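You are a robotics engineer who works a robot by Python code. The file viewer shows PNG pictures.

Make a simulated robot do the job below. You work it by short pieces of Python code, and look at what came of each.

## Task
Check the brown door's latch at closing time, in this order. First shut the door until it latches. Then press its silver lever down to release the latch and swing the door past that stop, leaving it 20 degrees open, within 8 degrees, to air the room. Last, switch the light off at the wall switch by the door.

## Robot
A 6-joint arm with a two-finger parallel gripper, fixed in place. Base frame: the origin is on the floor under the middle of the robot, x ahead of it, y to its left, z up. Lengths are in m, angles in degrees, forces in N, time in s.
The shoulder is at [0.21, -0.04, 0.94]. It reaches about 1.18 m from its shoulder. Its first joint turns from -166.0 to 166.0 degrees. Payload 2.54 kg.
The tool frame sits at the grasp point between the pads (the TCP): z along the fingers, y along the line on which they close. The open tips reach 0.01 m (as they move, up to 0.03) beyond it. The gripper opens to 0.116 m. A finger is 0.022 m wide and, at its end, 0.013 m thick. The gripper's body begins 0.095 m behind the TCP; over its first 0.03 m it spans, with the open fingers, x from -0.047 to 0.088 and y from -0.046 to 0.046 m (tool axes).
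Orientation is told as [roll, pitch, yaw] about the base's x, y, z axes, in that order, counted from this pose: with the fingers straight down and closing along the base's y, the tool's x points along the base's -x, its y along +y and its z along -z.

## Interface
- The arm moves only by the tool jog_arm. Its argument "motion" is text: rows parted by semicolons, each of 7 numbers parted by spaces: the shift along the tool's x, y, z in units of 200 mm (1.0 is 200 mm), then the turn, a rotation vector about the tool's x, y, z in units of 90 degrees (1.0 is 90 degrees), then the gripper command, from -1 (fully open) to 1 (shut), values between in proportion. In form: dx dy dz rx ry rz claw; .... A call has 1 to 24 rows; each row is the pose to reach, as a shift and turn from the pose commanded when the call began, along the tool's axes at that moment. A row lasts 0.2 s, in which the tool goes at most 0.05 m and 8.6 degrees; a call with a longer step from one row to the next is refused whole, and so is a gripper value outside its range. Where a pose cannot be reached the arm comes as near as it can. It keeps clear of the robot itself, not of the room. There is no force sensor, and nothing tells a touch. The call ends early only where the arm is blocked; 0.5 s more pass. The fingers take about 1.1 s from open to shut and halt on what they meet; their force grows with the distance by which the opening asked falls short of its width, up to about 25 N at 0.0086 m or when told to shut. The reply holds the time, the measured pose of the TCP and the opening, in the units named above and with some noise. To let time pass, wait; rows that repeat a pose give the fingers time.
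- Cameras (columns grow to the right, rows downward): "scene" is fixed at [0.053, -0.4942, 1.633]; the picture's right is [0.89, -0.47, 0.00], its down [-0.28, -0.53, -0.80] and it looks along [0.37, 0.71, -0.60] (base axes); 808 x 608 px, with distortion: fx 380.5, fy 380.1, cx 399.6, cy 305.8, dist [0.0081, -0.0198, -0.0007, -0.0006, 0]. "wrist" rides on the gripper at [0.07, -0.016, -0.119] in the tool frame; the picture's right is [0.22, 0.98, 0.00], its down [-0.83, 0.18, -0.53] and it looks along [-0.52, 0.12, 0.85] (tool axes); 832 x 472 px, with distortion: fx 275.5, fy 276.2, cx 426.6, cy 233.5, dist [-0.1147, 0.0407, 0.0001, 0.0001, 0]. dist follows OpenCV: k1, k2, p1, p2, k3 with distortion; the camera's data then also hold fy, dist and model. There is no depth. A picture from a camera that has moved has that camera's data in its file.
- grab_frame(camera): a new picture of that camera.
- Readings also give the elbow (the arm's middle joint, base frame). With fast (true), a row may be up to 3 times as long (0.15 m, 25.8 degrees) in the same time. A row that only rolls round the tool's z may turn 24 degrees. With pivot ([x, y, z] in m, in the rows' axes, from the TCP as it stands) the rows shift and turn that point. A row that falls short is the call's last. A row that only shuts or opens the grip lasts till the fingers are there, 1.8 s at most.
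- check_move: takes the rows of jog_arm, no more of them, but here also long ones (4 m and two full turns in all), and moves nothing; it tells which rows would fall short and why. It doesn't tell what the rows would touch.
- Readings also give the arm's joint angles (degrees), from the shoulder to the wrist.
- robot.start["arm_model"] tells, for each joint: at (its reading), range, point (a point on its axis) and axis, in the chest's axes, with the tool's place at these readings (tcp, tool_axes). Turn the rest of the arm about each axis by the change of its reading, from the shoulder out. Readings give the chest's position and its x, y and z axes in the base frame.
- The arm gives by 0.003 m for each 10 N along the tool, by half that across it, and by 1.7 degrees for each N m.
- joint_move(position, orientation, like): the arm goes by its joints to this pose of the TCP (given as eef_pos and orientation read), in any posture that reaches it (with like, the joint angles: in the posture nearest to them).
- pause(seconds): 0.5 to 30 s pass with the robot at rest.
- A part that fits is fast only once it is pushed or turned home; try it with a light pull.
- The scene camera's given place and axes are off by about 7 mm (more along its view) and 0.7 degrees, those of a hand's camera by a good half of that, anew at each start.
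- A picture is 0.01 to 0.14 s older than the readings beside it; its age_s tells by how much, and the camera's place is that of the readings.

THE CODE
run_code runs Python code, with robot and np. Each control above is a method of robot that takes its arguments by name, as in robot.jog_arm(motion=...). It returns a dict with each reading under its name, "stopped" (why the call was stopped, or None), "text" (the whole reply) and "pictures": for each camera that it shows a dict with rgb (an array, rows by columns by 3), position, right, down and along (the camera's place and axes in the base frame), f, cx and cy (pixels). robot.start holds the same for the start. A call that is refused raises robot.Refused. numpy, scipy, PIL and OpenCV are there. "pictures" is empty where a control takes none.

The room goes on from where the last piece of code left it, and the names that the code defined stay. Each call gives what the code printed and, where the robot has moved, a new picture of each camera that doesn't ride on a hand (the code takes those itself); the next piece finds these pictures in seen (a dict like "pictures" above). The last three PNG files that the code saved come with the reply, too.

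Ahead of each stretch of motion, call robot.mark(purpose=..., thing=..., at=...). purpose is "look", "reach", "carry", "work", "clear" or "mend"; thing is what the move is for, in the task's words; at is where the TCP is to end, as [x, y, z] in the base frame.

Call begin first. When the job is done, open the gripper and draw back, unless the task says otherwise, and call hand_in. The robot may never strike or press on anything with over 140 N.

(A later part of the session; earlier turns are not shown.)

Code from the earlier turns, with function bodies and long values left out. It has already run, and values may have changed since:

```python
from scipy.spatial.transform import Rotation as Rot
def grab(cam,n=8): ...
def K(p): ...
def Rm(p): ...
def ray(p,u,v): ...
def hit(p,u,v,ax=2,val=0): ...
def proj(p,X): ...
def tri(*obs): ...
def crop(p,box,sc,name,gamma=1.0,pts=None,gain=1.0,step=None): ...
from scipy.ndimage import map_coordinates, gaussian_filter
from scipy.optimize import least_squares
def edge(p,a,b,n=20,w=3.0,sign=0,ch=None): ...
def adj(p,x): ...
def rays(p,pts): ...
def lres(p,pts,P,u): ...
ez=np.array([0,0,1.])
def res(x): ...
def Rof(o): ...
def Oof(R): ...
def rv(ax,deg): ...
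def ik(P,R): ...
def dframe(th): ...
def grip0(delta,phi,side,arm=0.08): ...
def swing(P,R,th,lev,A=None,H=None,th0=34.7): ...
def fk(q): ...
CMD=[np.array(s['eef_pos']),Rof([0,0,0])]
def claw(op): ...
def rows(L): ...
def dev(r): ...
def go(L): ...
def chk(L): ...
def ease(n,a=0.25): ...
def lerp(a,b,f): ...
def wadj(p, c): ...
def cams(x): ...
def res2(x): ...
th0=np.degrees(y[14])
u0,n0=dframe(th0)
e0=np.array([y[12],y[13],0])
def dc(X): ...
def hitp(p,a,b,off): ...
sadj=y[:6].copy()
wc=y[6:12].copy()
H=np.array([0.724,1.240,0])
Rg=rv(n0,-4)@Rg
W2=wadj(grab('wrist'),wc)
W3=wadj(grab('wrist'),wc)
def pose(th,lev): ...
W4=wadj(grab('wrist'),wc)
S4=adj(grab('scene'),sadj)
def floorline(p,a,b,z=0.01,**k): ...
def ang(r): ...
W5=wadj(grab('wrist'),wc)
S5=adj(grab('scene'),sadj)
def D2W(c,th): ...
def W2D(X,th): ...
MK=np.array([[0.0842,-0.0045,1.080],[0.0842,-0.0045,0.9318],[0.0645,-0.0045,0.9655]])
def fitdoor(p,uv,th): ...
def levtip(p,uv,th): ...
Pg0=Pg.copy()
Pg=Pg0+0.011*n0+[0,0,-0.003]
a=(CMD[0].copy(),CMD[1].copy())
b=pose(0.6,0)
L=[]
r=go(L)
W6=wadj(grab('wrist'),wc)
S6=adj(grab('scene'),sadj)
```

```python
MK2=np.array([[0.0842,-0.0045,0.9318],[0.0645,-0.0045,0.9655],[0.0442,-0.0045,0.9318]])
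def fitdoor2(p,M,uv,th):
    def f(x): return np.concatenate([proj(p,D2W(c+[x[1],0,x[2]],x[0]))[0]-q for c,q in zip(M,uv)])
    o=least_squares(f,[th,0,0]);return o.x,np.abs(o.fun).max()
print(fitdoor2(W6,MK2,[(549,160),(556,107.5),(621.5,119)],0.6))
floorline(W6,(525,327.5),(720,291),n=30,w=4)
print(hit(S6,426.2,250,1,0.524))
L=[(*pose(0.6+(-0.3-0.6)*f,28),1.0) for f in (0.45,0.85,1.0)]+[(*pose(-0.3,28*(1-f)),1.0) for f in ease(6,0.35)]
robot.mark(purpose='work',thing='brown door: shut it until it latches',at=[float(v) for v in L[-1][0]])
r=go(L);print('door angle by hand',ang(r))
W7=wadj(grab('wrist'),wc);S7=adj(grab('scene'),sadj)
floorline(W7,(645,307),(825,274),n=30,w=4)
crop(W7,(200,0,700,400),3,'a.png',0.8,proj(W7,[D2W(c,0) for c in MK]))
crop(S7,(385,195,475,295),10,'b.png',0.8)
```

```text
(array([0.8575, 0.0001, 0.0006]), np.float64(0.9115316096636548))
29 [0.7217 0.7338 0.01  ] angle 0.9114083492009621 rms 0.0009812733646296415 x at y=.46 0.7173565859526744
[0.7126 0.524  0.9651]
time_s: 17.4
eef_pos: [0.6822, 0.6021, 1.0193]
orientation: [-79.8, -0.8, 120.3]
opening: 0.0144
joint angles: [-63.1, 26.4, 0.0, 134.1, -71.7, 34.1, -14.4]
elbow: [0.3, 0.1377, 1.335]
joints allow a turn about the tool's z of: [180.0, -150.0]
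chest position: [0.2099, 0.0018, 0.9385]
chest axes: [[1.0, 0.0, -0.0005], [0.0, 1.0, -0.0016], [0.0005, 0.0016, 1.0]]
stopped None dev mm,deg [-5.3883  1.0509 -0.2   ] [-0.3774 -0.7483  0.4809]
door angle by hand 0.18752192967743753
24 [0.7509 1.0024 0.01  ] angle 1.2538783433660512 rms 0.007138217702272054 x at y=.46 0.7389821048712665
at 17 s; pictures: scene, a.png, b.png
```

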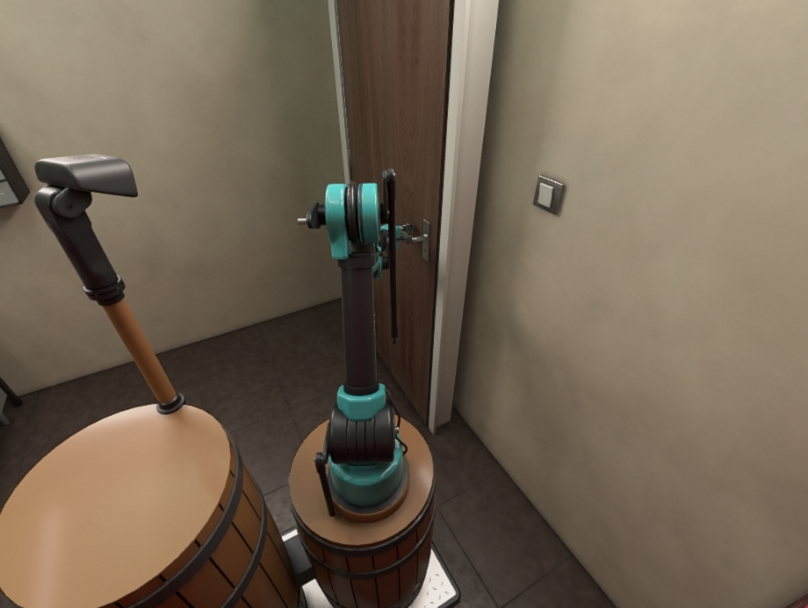

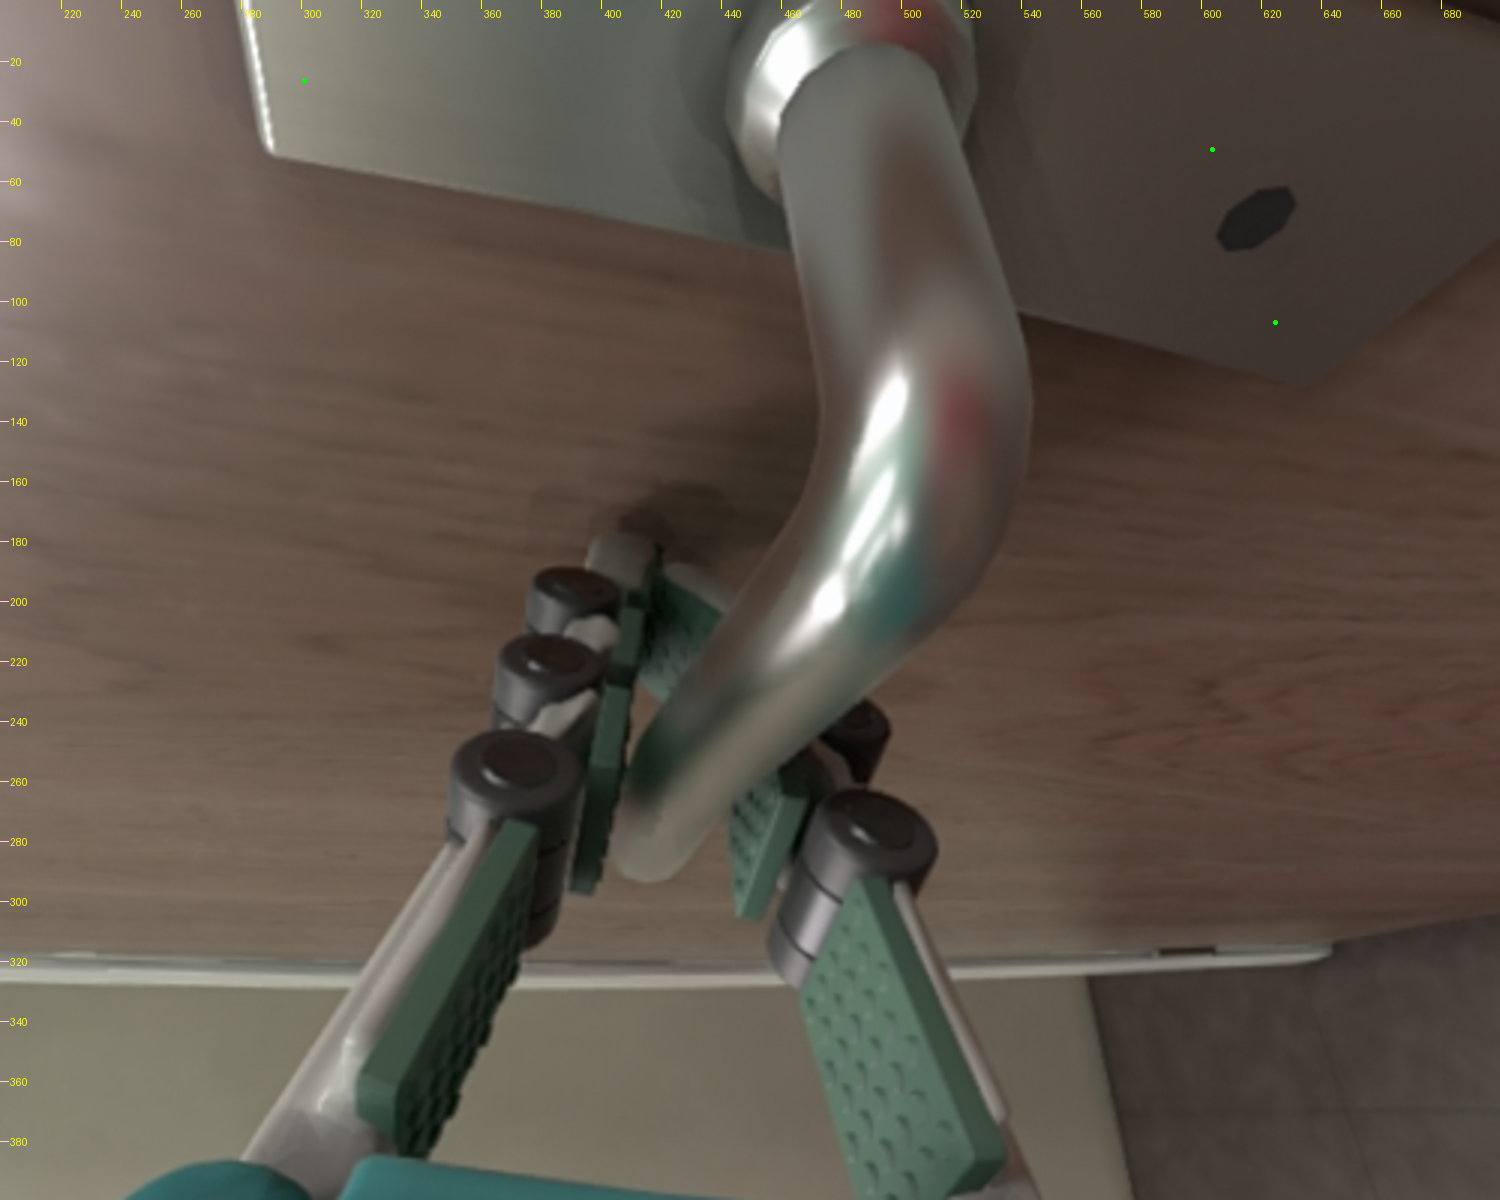

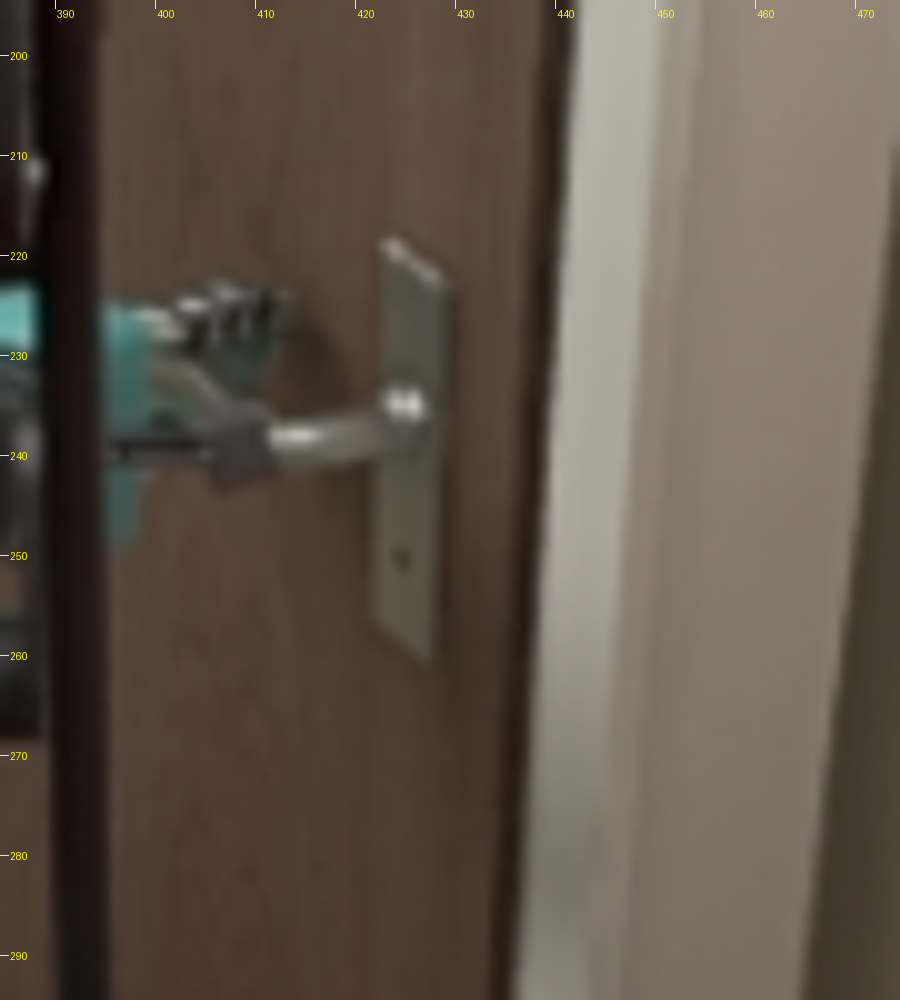

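```python
o=fitdoor(W7,[(290,50.5),(636,128.5),(618.3,72.3)],1);print(o)
print(levtip(W7,(417,280),o[0][0]))
print('TCP in door',W2D(np.array(r['eef_pos']),o[0][0]))
floorline(W7,(650,312),(825,281),n=30,w=5)
print(hit(S7,424.6,250.3,1,0.524))
crop(W6,(640,0,832,320),4,'a.png',0.7)
crop(W7,(360,140,500,260),9,'b.png',0.6)
# fingertip on the door plane?
for q in [(405,178),(428,187)]:
    o_,d_=ray(W7,*q);Rt=Rof(r['orientation']);Pt=np.array(r['eef_pos'])
    oo=Rt.T@(o_-Pt);dd=Rt.T@d_;X=oo+dd*(0.011-oo[0])/dd[0];print('tip tool',X,'door',W2D(Pt+Rt@X,1.28),W2D(Pt+Rt@(X-[0.022,0,0]),1.28))
```

```text
(array([ 1.2564, -0.0003,  0.0006]), np.float64(0.6403243602356952))
(array([ 0.1725, -0.054 ,  1.0189]), np.float64(1.3859509012646156))
TCP in door [ 0.1421 -0.033   1.0193]
27 [0.7299 0.9965 0.01  ] angle 0.14002113575277875 rms 0.004422503866161883 x at y=.46 0.7285548720778481
[0.7058 0.524  0.9657]
tip tool [ 0.011  -0.0158  0.0253] door [ 0.1471 -0.0034  1.0302] [ 0.1658 -0.0149  1.0305]
tip tool [ 0.011  -0.0028  0.019 ] door [ 0.1428 -0.0107  1.0185] [ 0.1615 -0.0222  1.0188]
at 17 s; pictures: a.png, b.png
```

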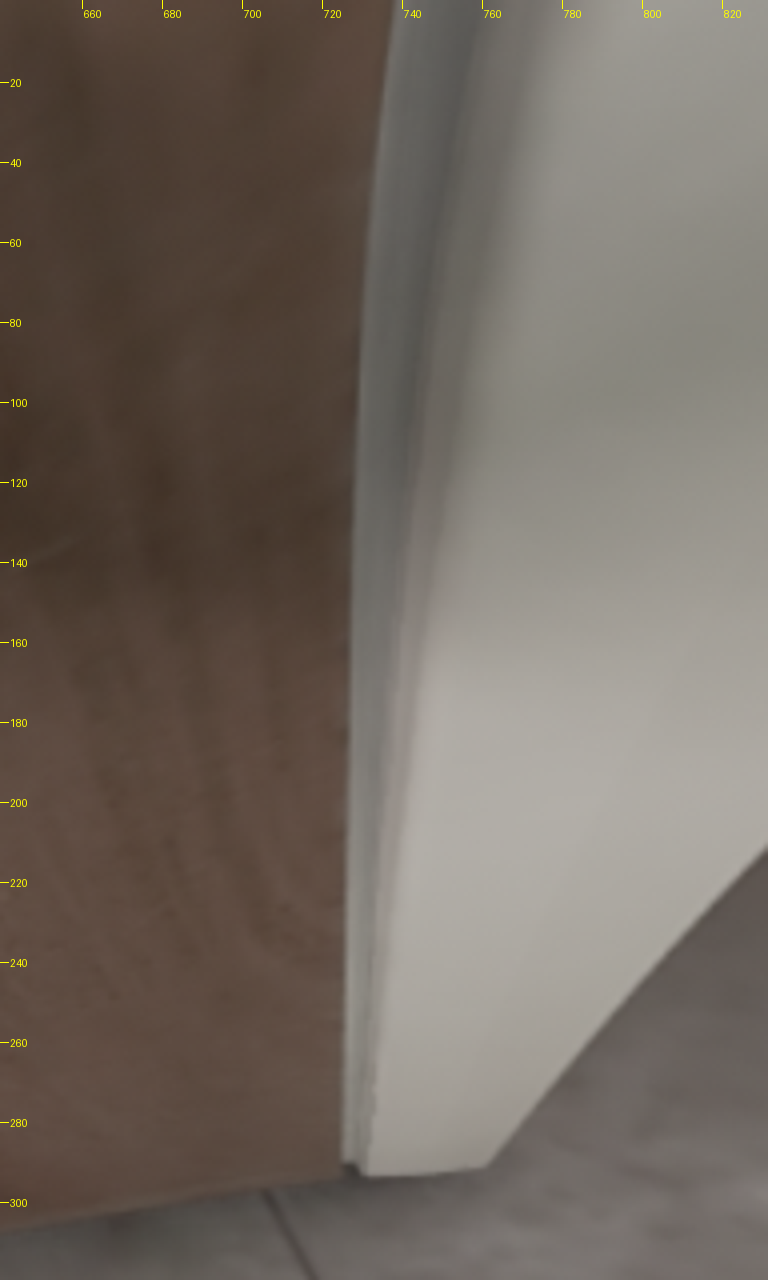

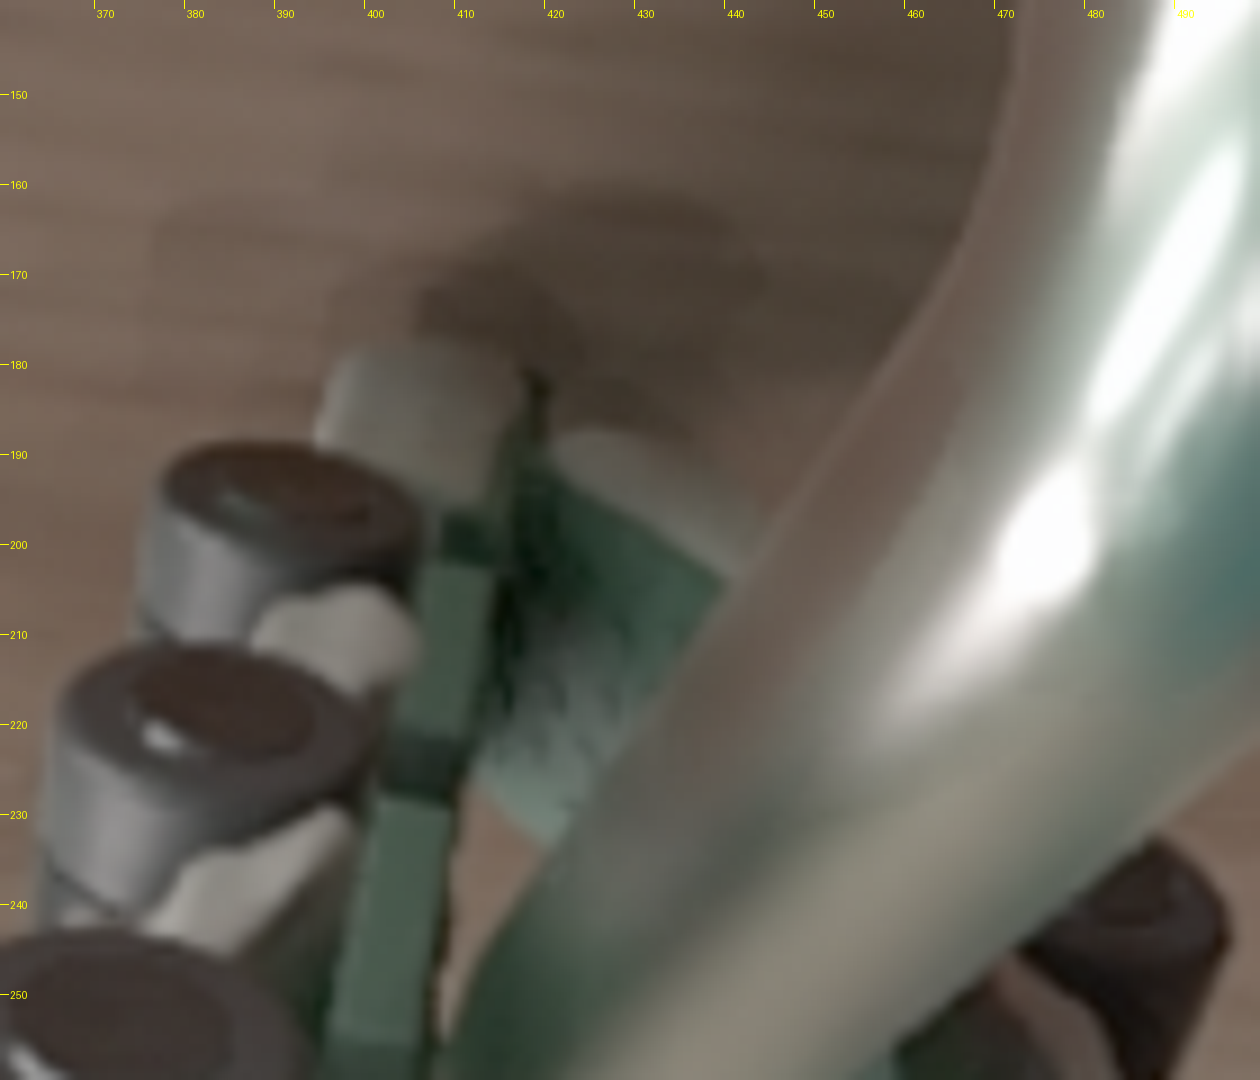

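```python
Pg=D2W([0.1415,-0.033,1.0195],th0)
print(CMD[0],pose(0.78,0)[0])
a=(CMD[0].copy(),CMD[1].copy());b=pose(0.78,0)
L=[]
for f in ease(8,0.3):
    th=0.78+0.3*np.sin(np.pi*min(1,f*1.25))-0.4*f**2
    P,R=pose(th,39*f);g=max(0,1-2*f)
    L.append((P+g*(a[0]-b[0]),Rot.from_rotvec(g*Rot.from_matrix(a[1]@b[1].T).as_rotvec()).as_matrix()@R,1.0))
chk(L)
robot.mark(purpose='mend',thing='brown door: draw the bolt further and shut it',at=[float(v) for v in L[-1][0]])
r=go(L)
W8=wadj(grab('wrist'),wc);S8=adj(grab('scene'),sadj)
crop(W8,(0,0,832,472),2,'a.png',0.8,proj(W8,[D2W(c,0.4) for c in MK2]))
crop(S8,(385,195,475,295),10,'b.png',0.8)
```

```text
[0.6876 0.601  1.0195] [0.6875 0.6012 1.0195]
8 rows, max step [np.float64(0.008919929928291818), np.float64(6.240342318957702)]
every row is in reach
time_s: 19.4
eef_pos: [0.6907, 0.5843, 0.9715]
orientation: [-58.0, 31.6, 124.9]
opening: 0.0144
joint angles: [-64.1, 28.7, 0.0, 128.6, -55.5, 52.7, -58.4]
elbow: [0.3053, 0.1522, 1.3303]
joints allow a turn about the tool's z of: [230.0, -110.0]
chest position: [0.2101, 0.0021, 0.9384]
chest axes: [[1.0, 0.0, -0.0007], [0.0, 1.0, -0.0019], [0.0007, 0.0019, 1.0]]
stopped None dev mm,deg [-1.1814  1.8828  0.3266] [ 0.1993  0.0844 -0.1037]
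at 19 s; pictures: scene, a.png, b.png
```

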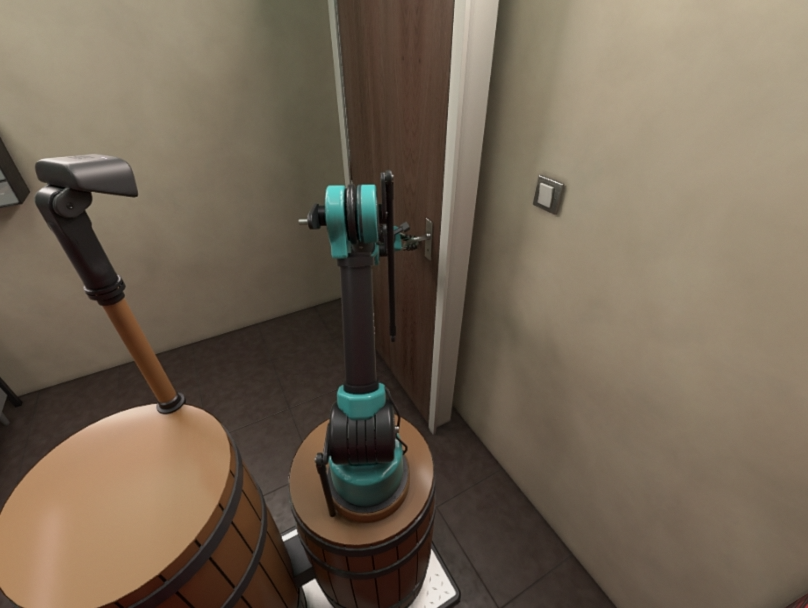

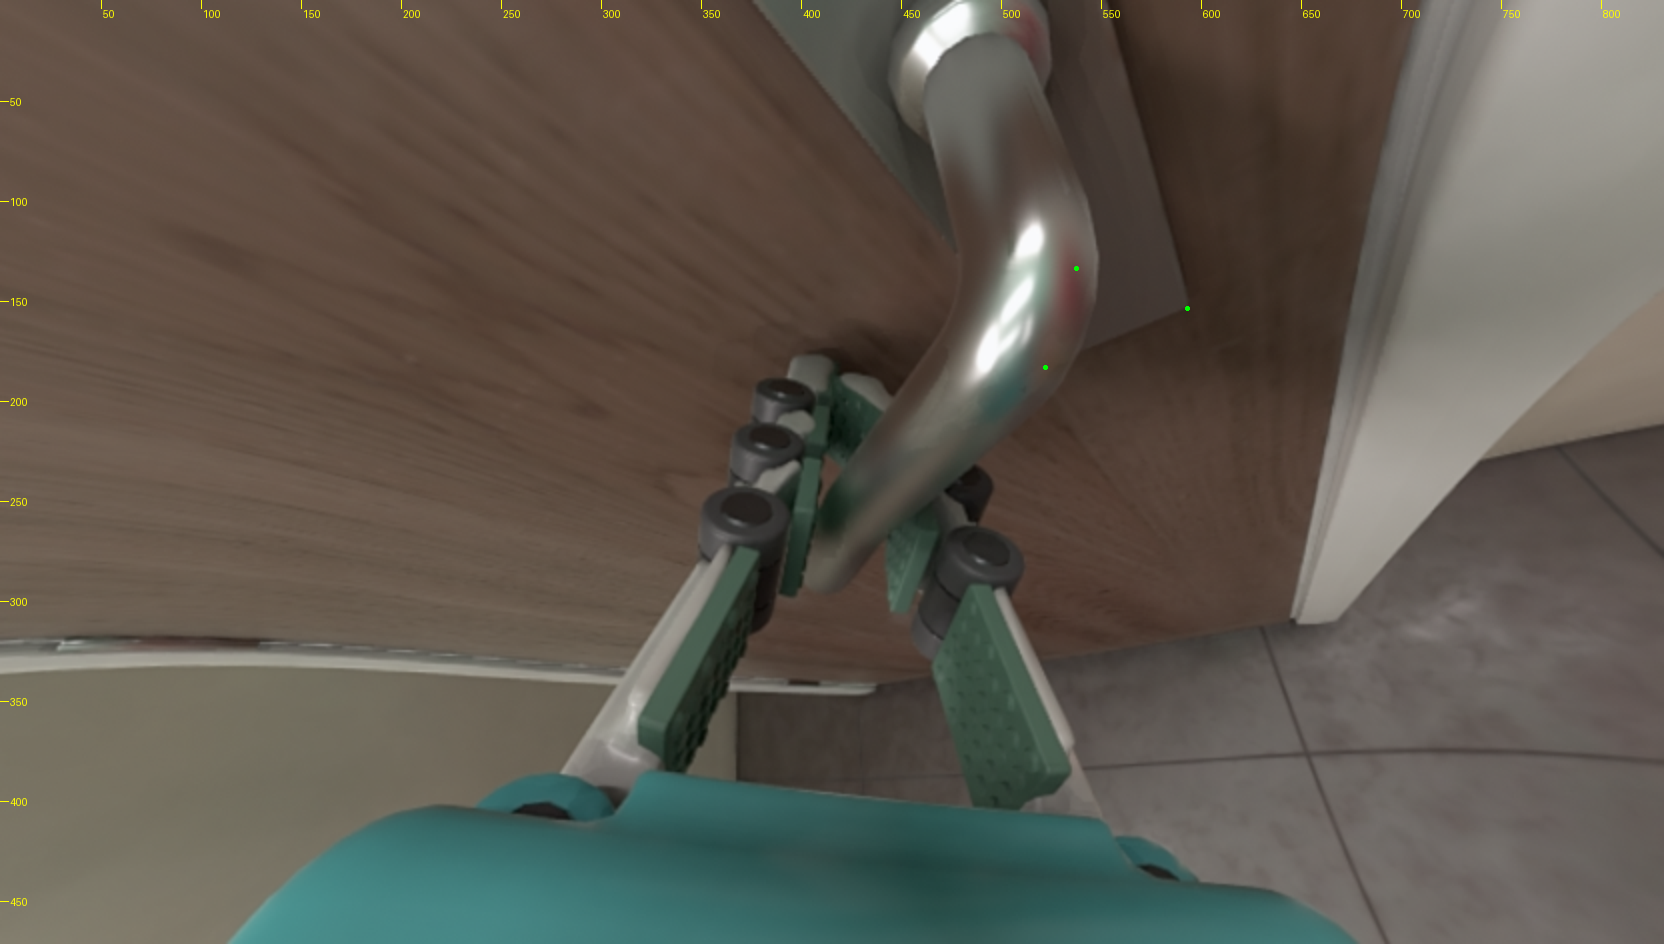

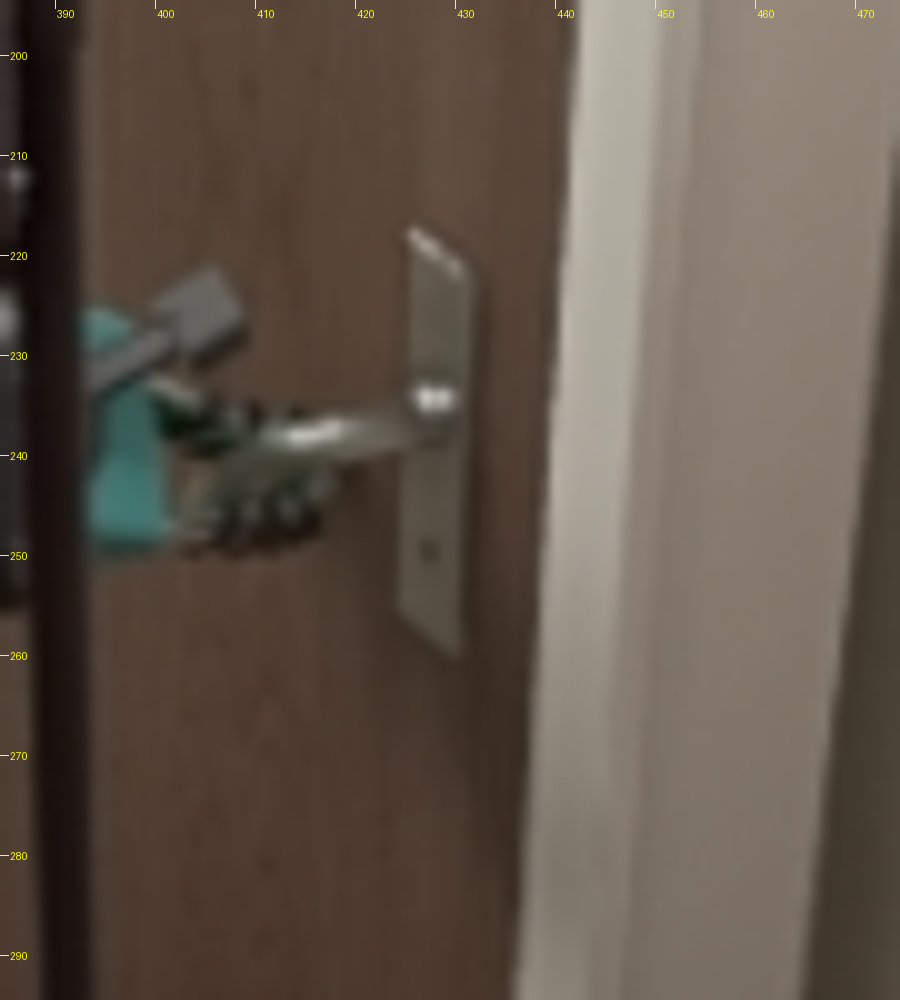

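```python
def plate_shift(Sa,ref=S5):
    g0=gaussian_filter(ref['rgb'].mean(2),0.5);g1=gaussian_filter(Sa['rgb'].mean(2),0.5)
    V_,U_=np.mgrid[214:230,420:432];V2,U2=np.mgrid[245:263,420:430]
    V_=np.r_[V_.ravel(),V2.ravel()];U_=np.r_[U_.ravel(),U2.ravel()];t=g0[V_,U_];best=[]
    ths=np.arange(-0.6,3.3,0.01);k0=proj(ref,D2W([0.0645,-0.0045,1.0],1.28))[0]
    for th in ths:
        d=proj(ref,D2W([0.0645,-0.0045,1.0],th))[0]-k0
        best.append(np.corrcoef(t,map_coordinates(g1,[V_+d[1],U_+d[0]],order=3))[0,1])
    i=np.argmax(best);return round(ths[i],2),round(best[i],3)
print([plate_shift(q) for q in (S4,S5,S6,S7,S8)])
L=[(*pose(0.38+(-0.5-0.38)*f,39+2*f),1.0) for f in (0.3,0.7,0.93,1.0)]
robot.mark(purpose='work',thing='brown door: shut it until it latches',at=[float(v) for v in L[-1][0]])
r=go(L)
W9=wadj(grab('wrist'),wc);S9=adj(grab('scene'),sadj)
print('door',plate_shift(S9))
crop(W9,(0,0,832,472),2,'a.png',0.8,proj(W9,[D2W(c,0.) for c in MK2]))
crop(S9,(385,195,475,295),10,'b.png',0.8)
```

```text
[(np.float64(2.85), np.float64(0.923)), (np.float64(1.28), np.float64(1.0)), (np.float64(0.73), np.float64(0.944)), (np.float64(1.28), np.float64(0.998)), (np.float64(0.4), np.float64(0.949))]
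time_s: 20.5
eef_pos: [0.6988, 0.5827, 0.9698]
orientation: [-57.1, 33.4, 126.1]
opening: 0.0144
joint angles: [-63.5, 29.0, 0.0, 128.7, -55.3, 52.4, -60.9]
elbow: [0.308, 0.1546, 1.3288]
joints allow a turn about the tool's z of: [230.0, -110.0]
chest position: [0.2098, 0.002, 0.9385]
chest axes: [[1.0, 0.0001, -0.0005], [-0.0001, 1.0, -0.0018], [0.0005, 0.0018, 1.0]]
stopped None dev mm,deg [-3.2001  2.4908  0.654 ] [ 0.2956 -0.3436 -0.262 ]
door (np.float64(-0.2), np.float64(0.923))
at 21 s; pictures: scene, a.png, b.png
```

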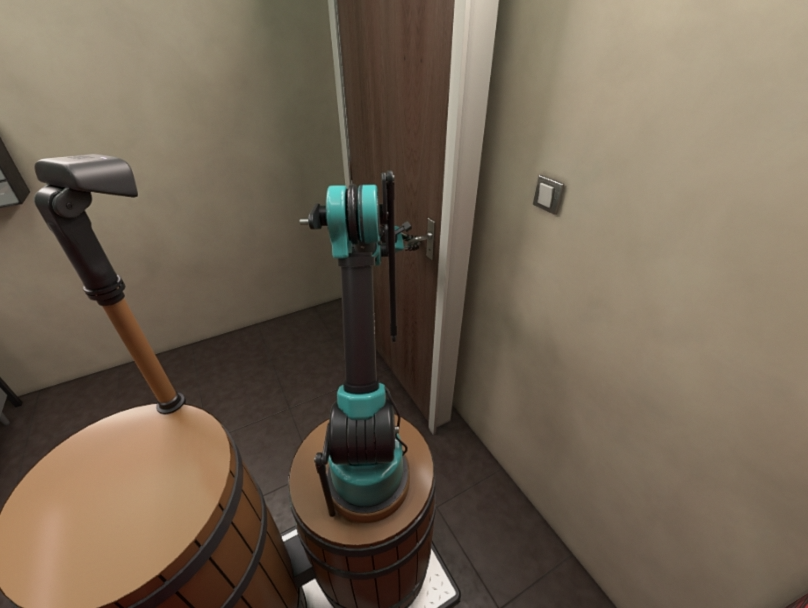

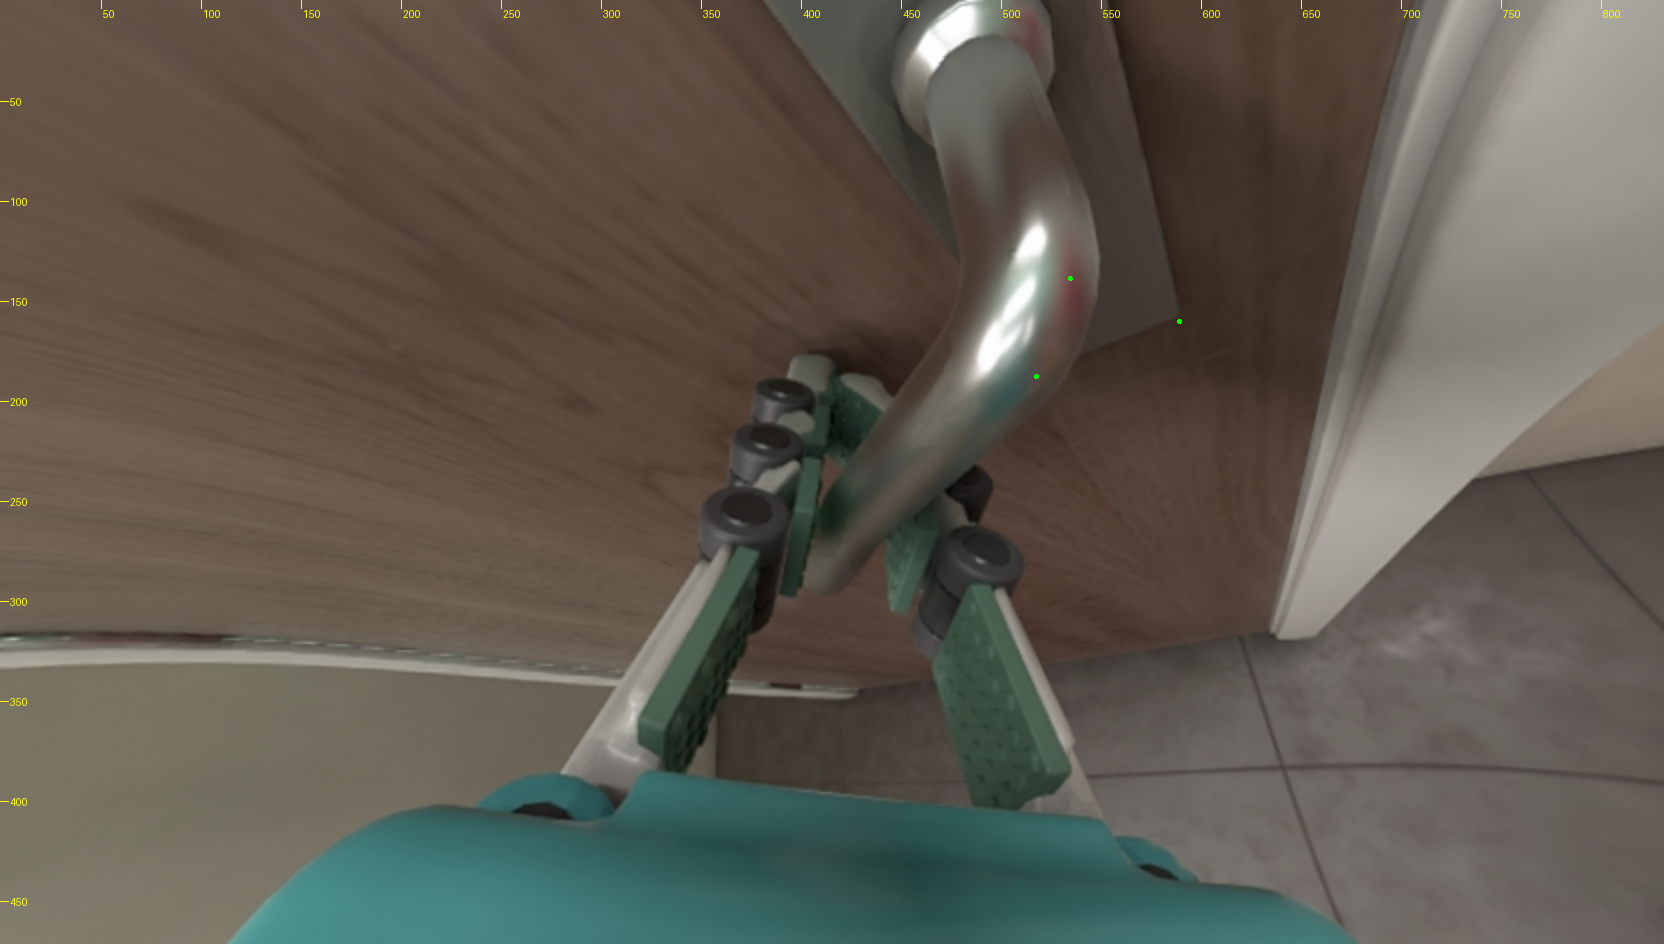

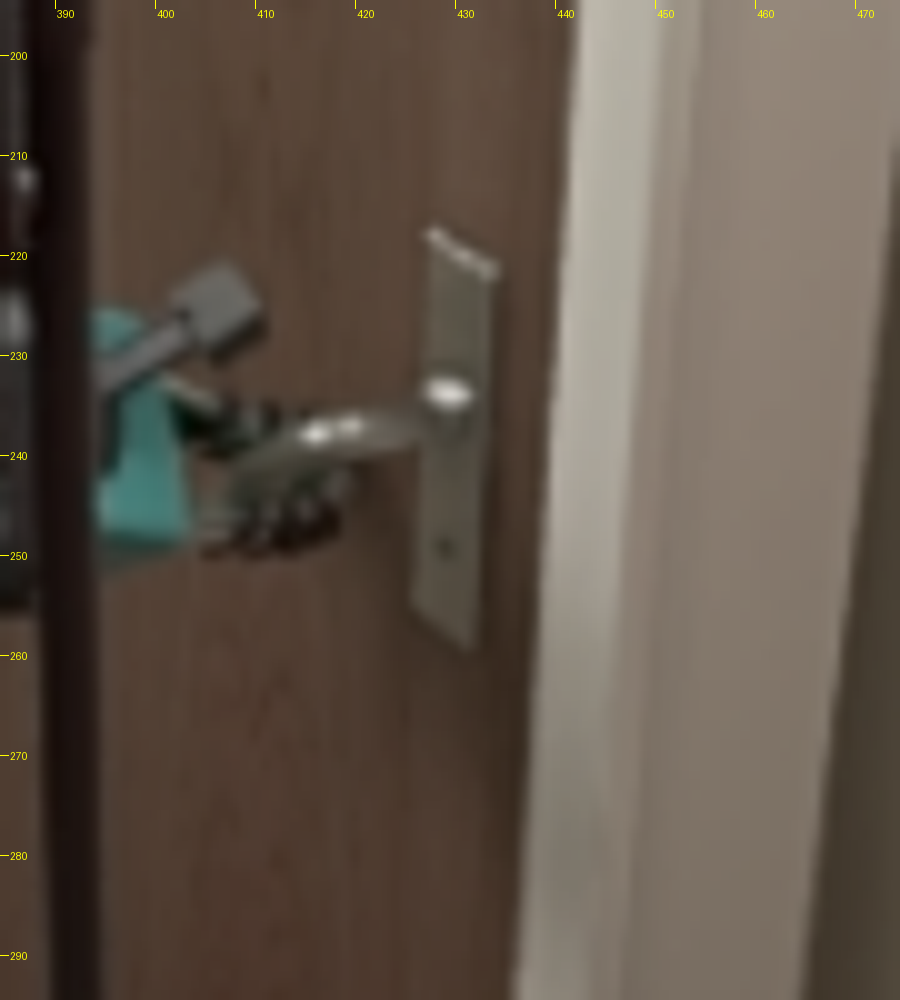

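```python
L=[(*pose(-0.5,41*(1-f)),1.0) for f in ease(8,0.3)]
robot.mark(purpose='work',thing='brown door: let the lever up so that it latches',at=[float(v) for v in L[-1][0]])
r=go(L)
W10=wadj(grab('wrist'),wc);S10=adj(grab('scene'),sadj)
print('door',plate_shift(S10))
crop(W10,(200,0,700,400),3,'a.png',0.8,proj(W10,[D2W(c,-0.2) for c in MK]))
crop(S10,(385,195,475,295),10,'b.png',0.8)
```

```text
time_s: 22.4
eef_pos: [0.6978, 0.6011, 1.0181]
orientation: [-79.0, -0.6, 120.1]
opening: 0.0144
joint angles: [-61.6, 26.9, 0.0, 133.2, -69.7, 33.0, -16.6]
elbow: [0.3073, 0.139, 1.334]
joints allow a turn about the tool's z of: [180.0, -150.0]
chest position: [0.21, 0.0018, 0.9384]
chest axes: [[1.0, 0.0, -0.0007], [0.0, 1.0, -0.0016], [0.0007, 0.0016, 1.0]]
stopped None dev mm,deg [-4.0228  0.5694 -1.4   ] [-0.9511 -0.1561  0.0964]
door (np.float64(-0.21), np.float64(0.954))
at 22 s; pictures: scene, a.png, b.png
```

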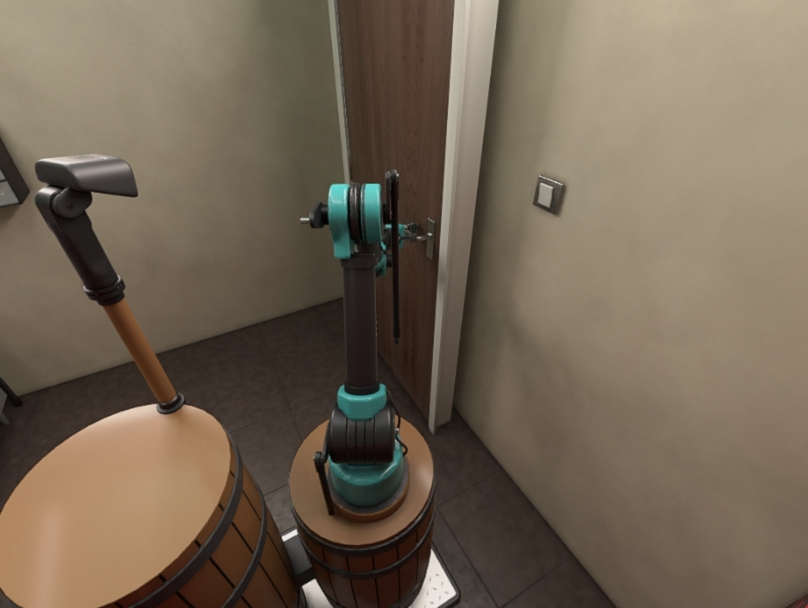

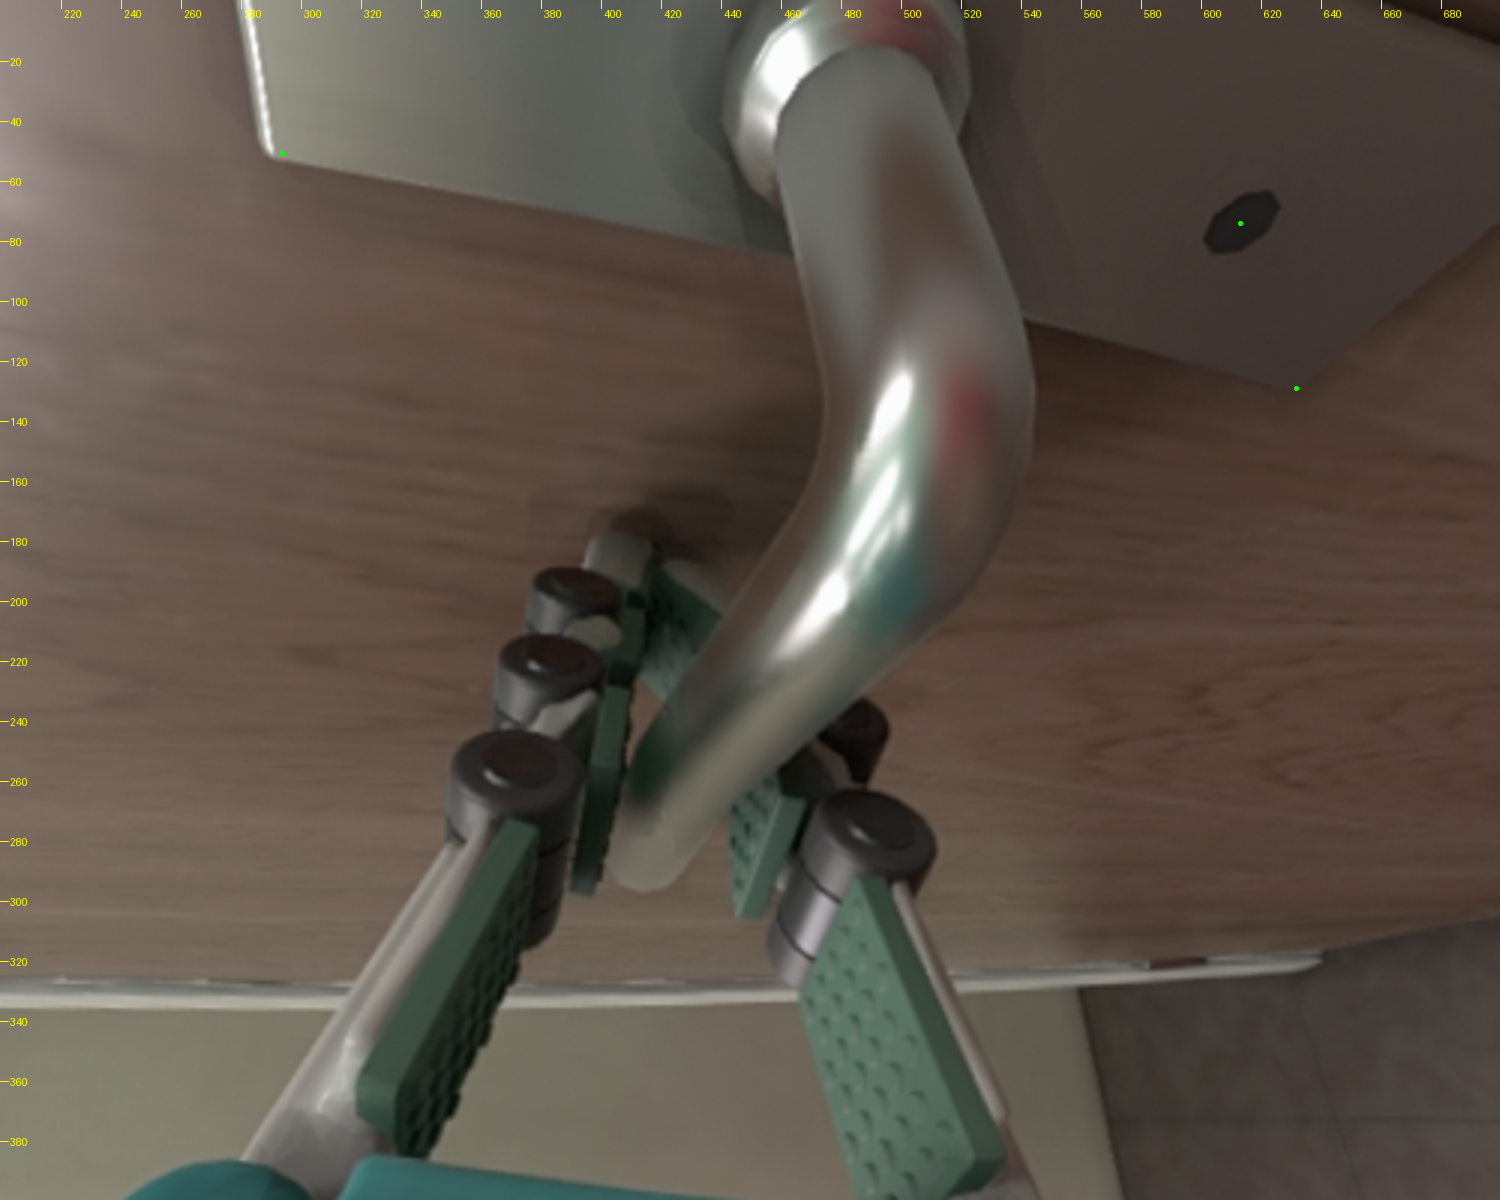

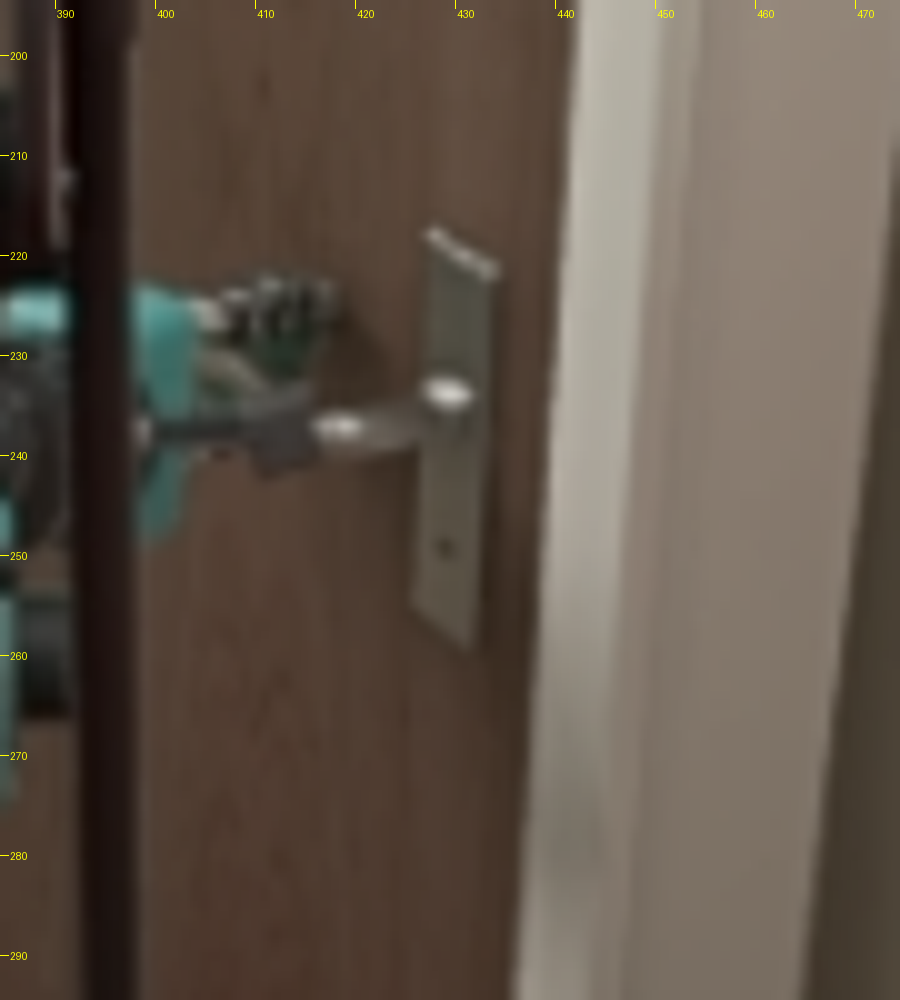

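```python
a0=(CMD[0].copy(),CMD[1].copy());a=pose(-0.1,0)
Pg=D2W([0.143,-0.056,1.022],th0);Rg=rv(n0,-1.5)@Rg
b=pose(-0.2,0)
c=claw(0.04)
L=[(*a,c),(*a,c)]+[(*lerp(a,b,f),c) for f in ease(4,0.4)]
robot.mark(purpose='mend',thing='silver lever: reseat the slipped grip',at=[float(v) for v in b[0]])
r=go(L)
W11=wadj(grab('wrist'),wc);S11=adj(grab('scene'),sadj)
print('door',plate_shift(S11))
crop(W11,(200,0,700,400),3,'a.png',0.8,proj(W11,[D2W(c,-0.2) for c in list(MK)+[[0.1777,-0.054,1.018],[0.143,-0.056,1.022]]]))
crop(S11,(385,195,475,295),10,'b.png',0.8)
```

```text
time_s: 23.9
eef_pos: [0.6753, 0.6028, 1.0221]
orientation: [-78.5, 0.1, 119.6]
opening: 0.0405
joint angles: [-63.9, 25.6, 0.0, 132.8, -70.1, 35.9, -16.3]
elbow: [0.2942, 0.1342, 1.3415]
joints allow a turn about the tool's z of: [180.0, -150.0]
chest position: [0.21, 0.0015, 0.9385]
chest axes: [[1.0, 0.0, -0.0006], [0.0, 1.0, -0.0013], [0.0006, 0.0013, 1.0]]
stopped None dev mm,deg [-0.1698  0.7248  0.1   ] [-0.3079 -0.0574 -0.0988]
door (np.float64(-0.2), np.float64(0.949))
at 24 s; pictures: scene, a.png, b.png
```

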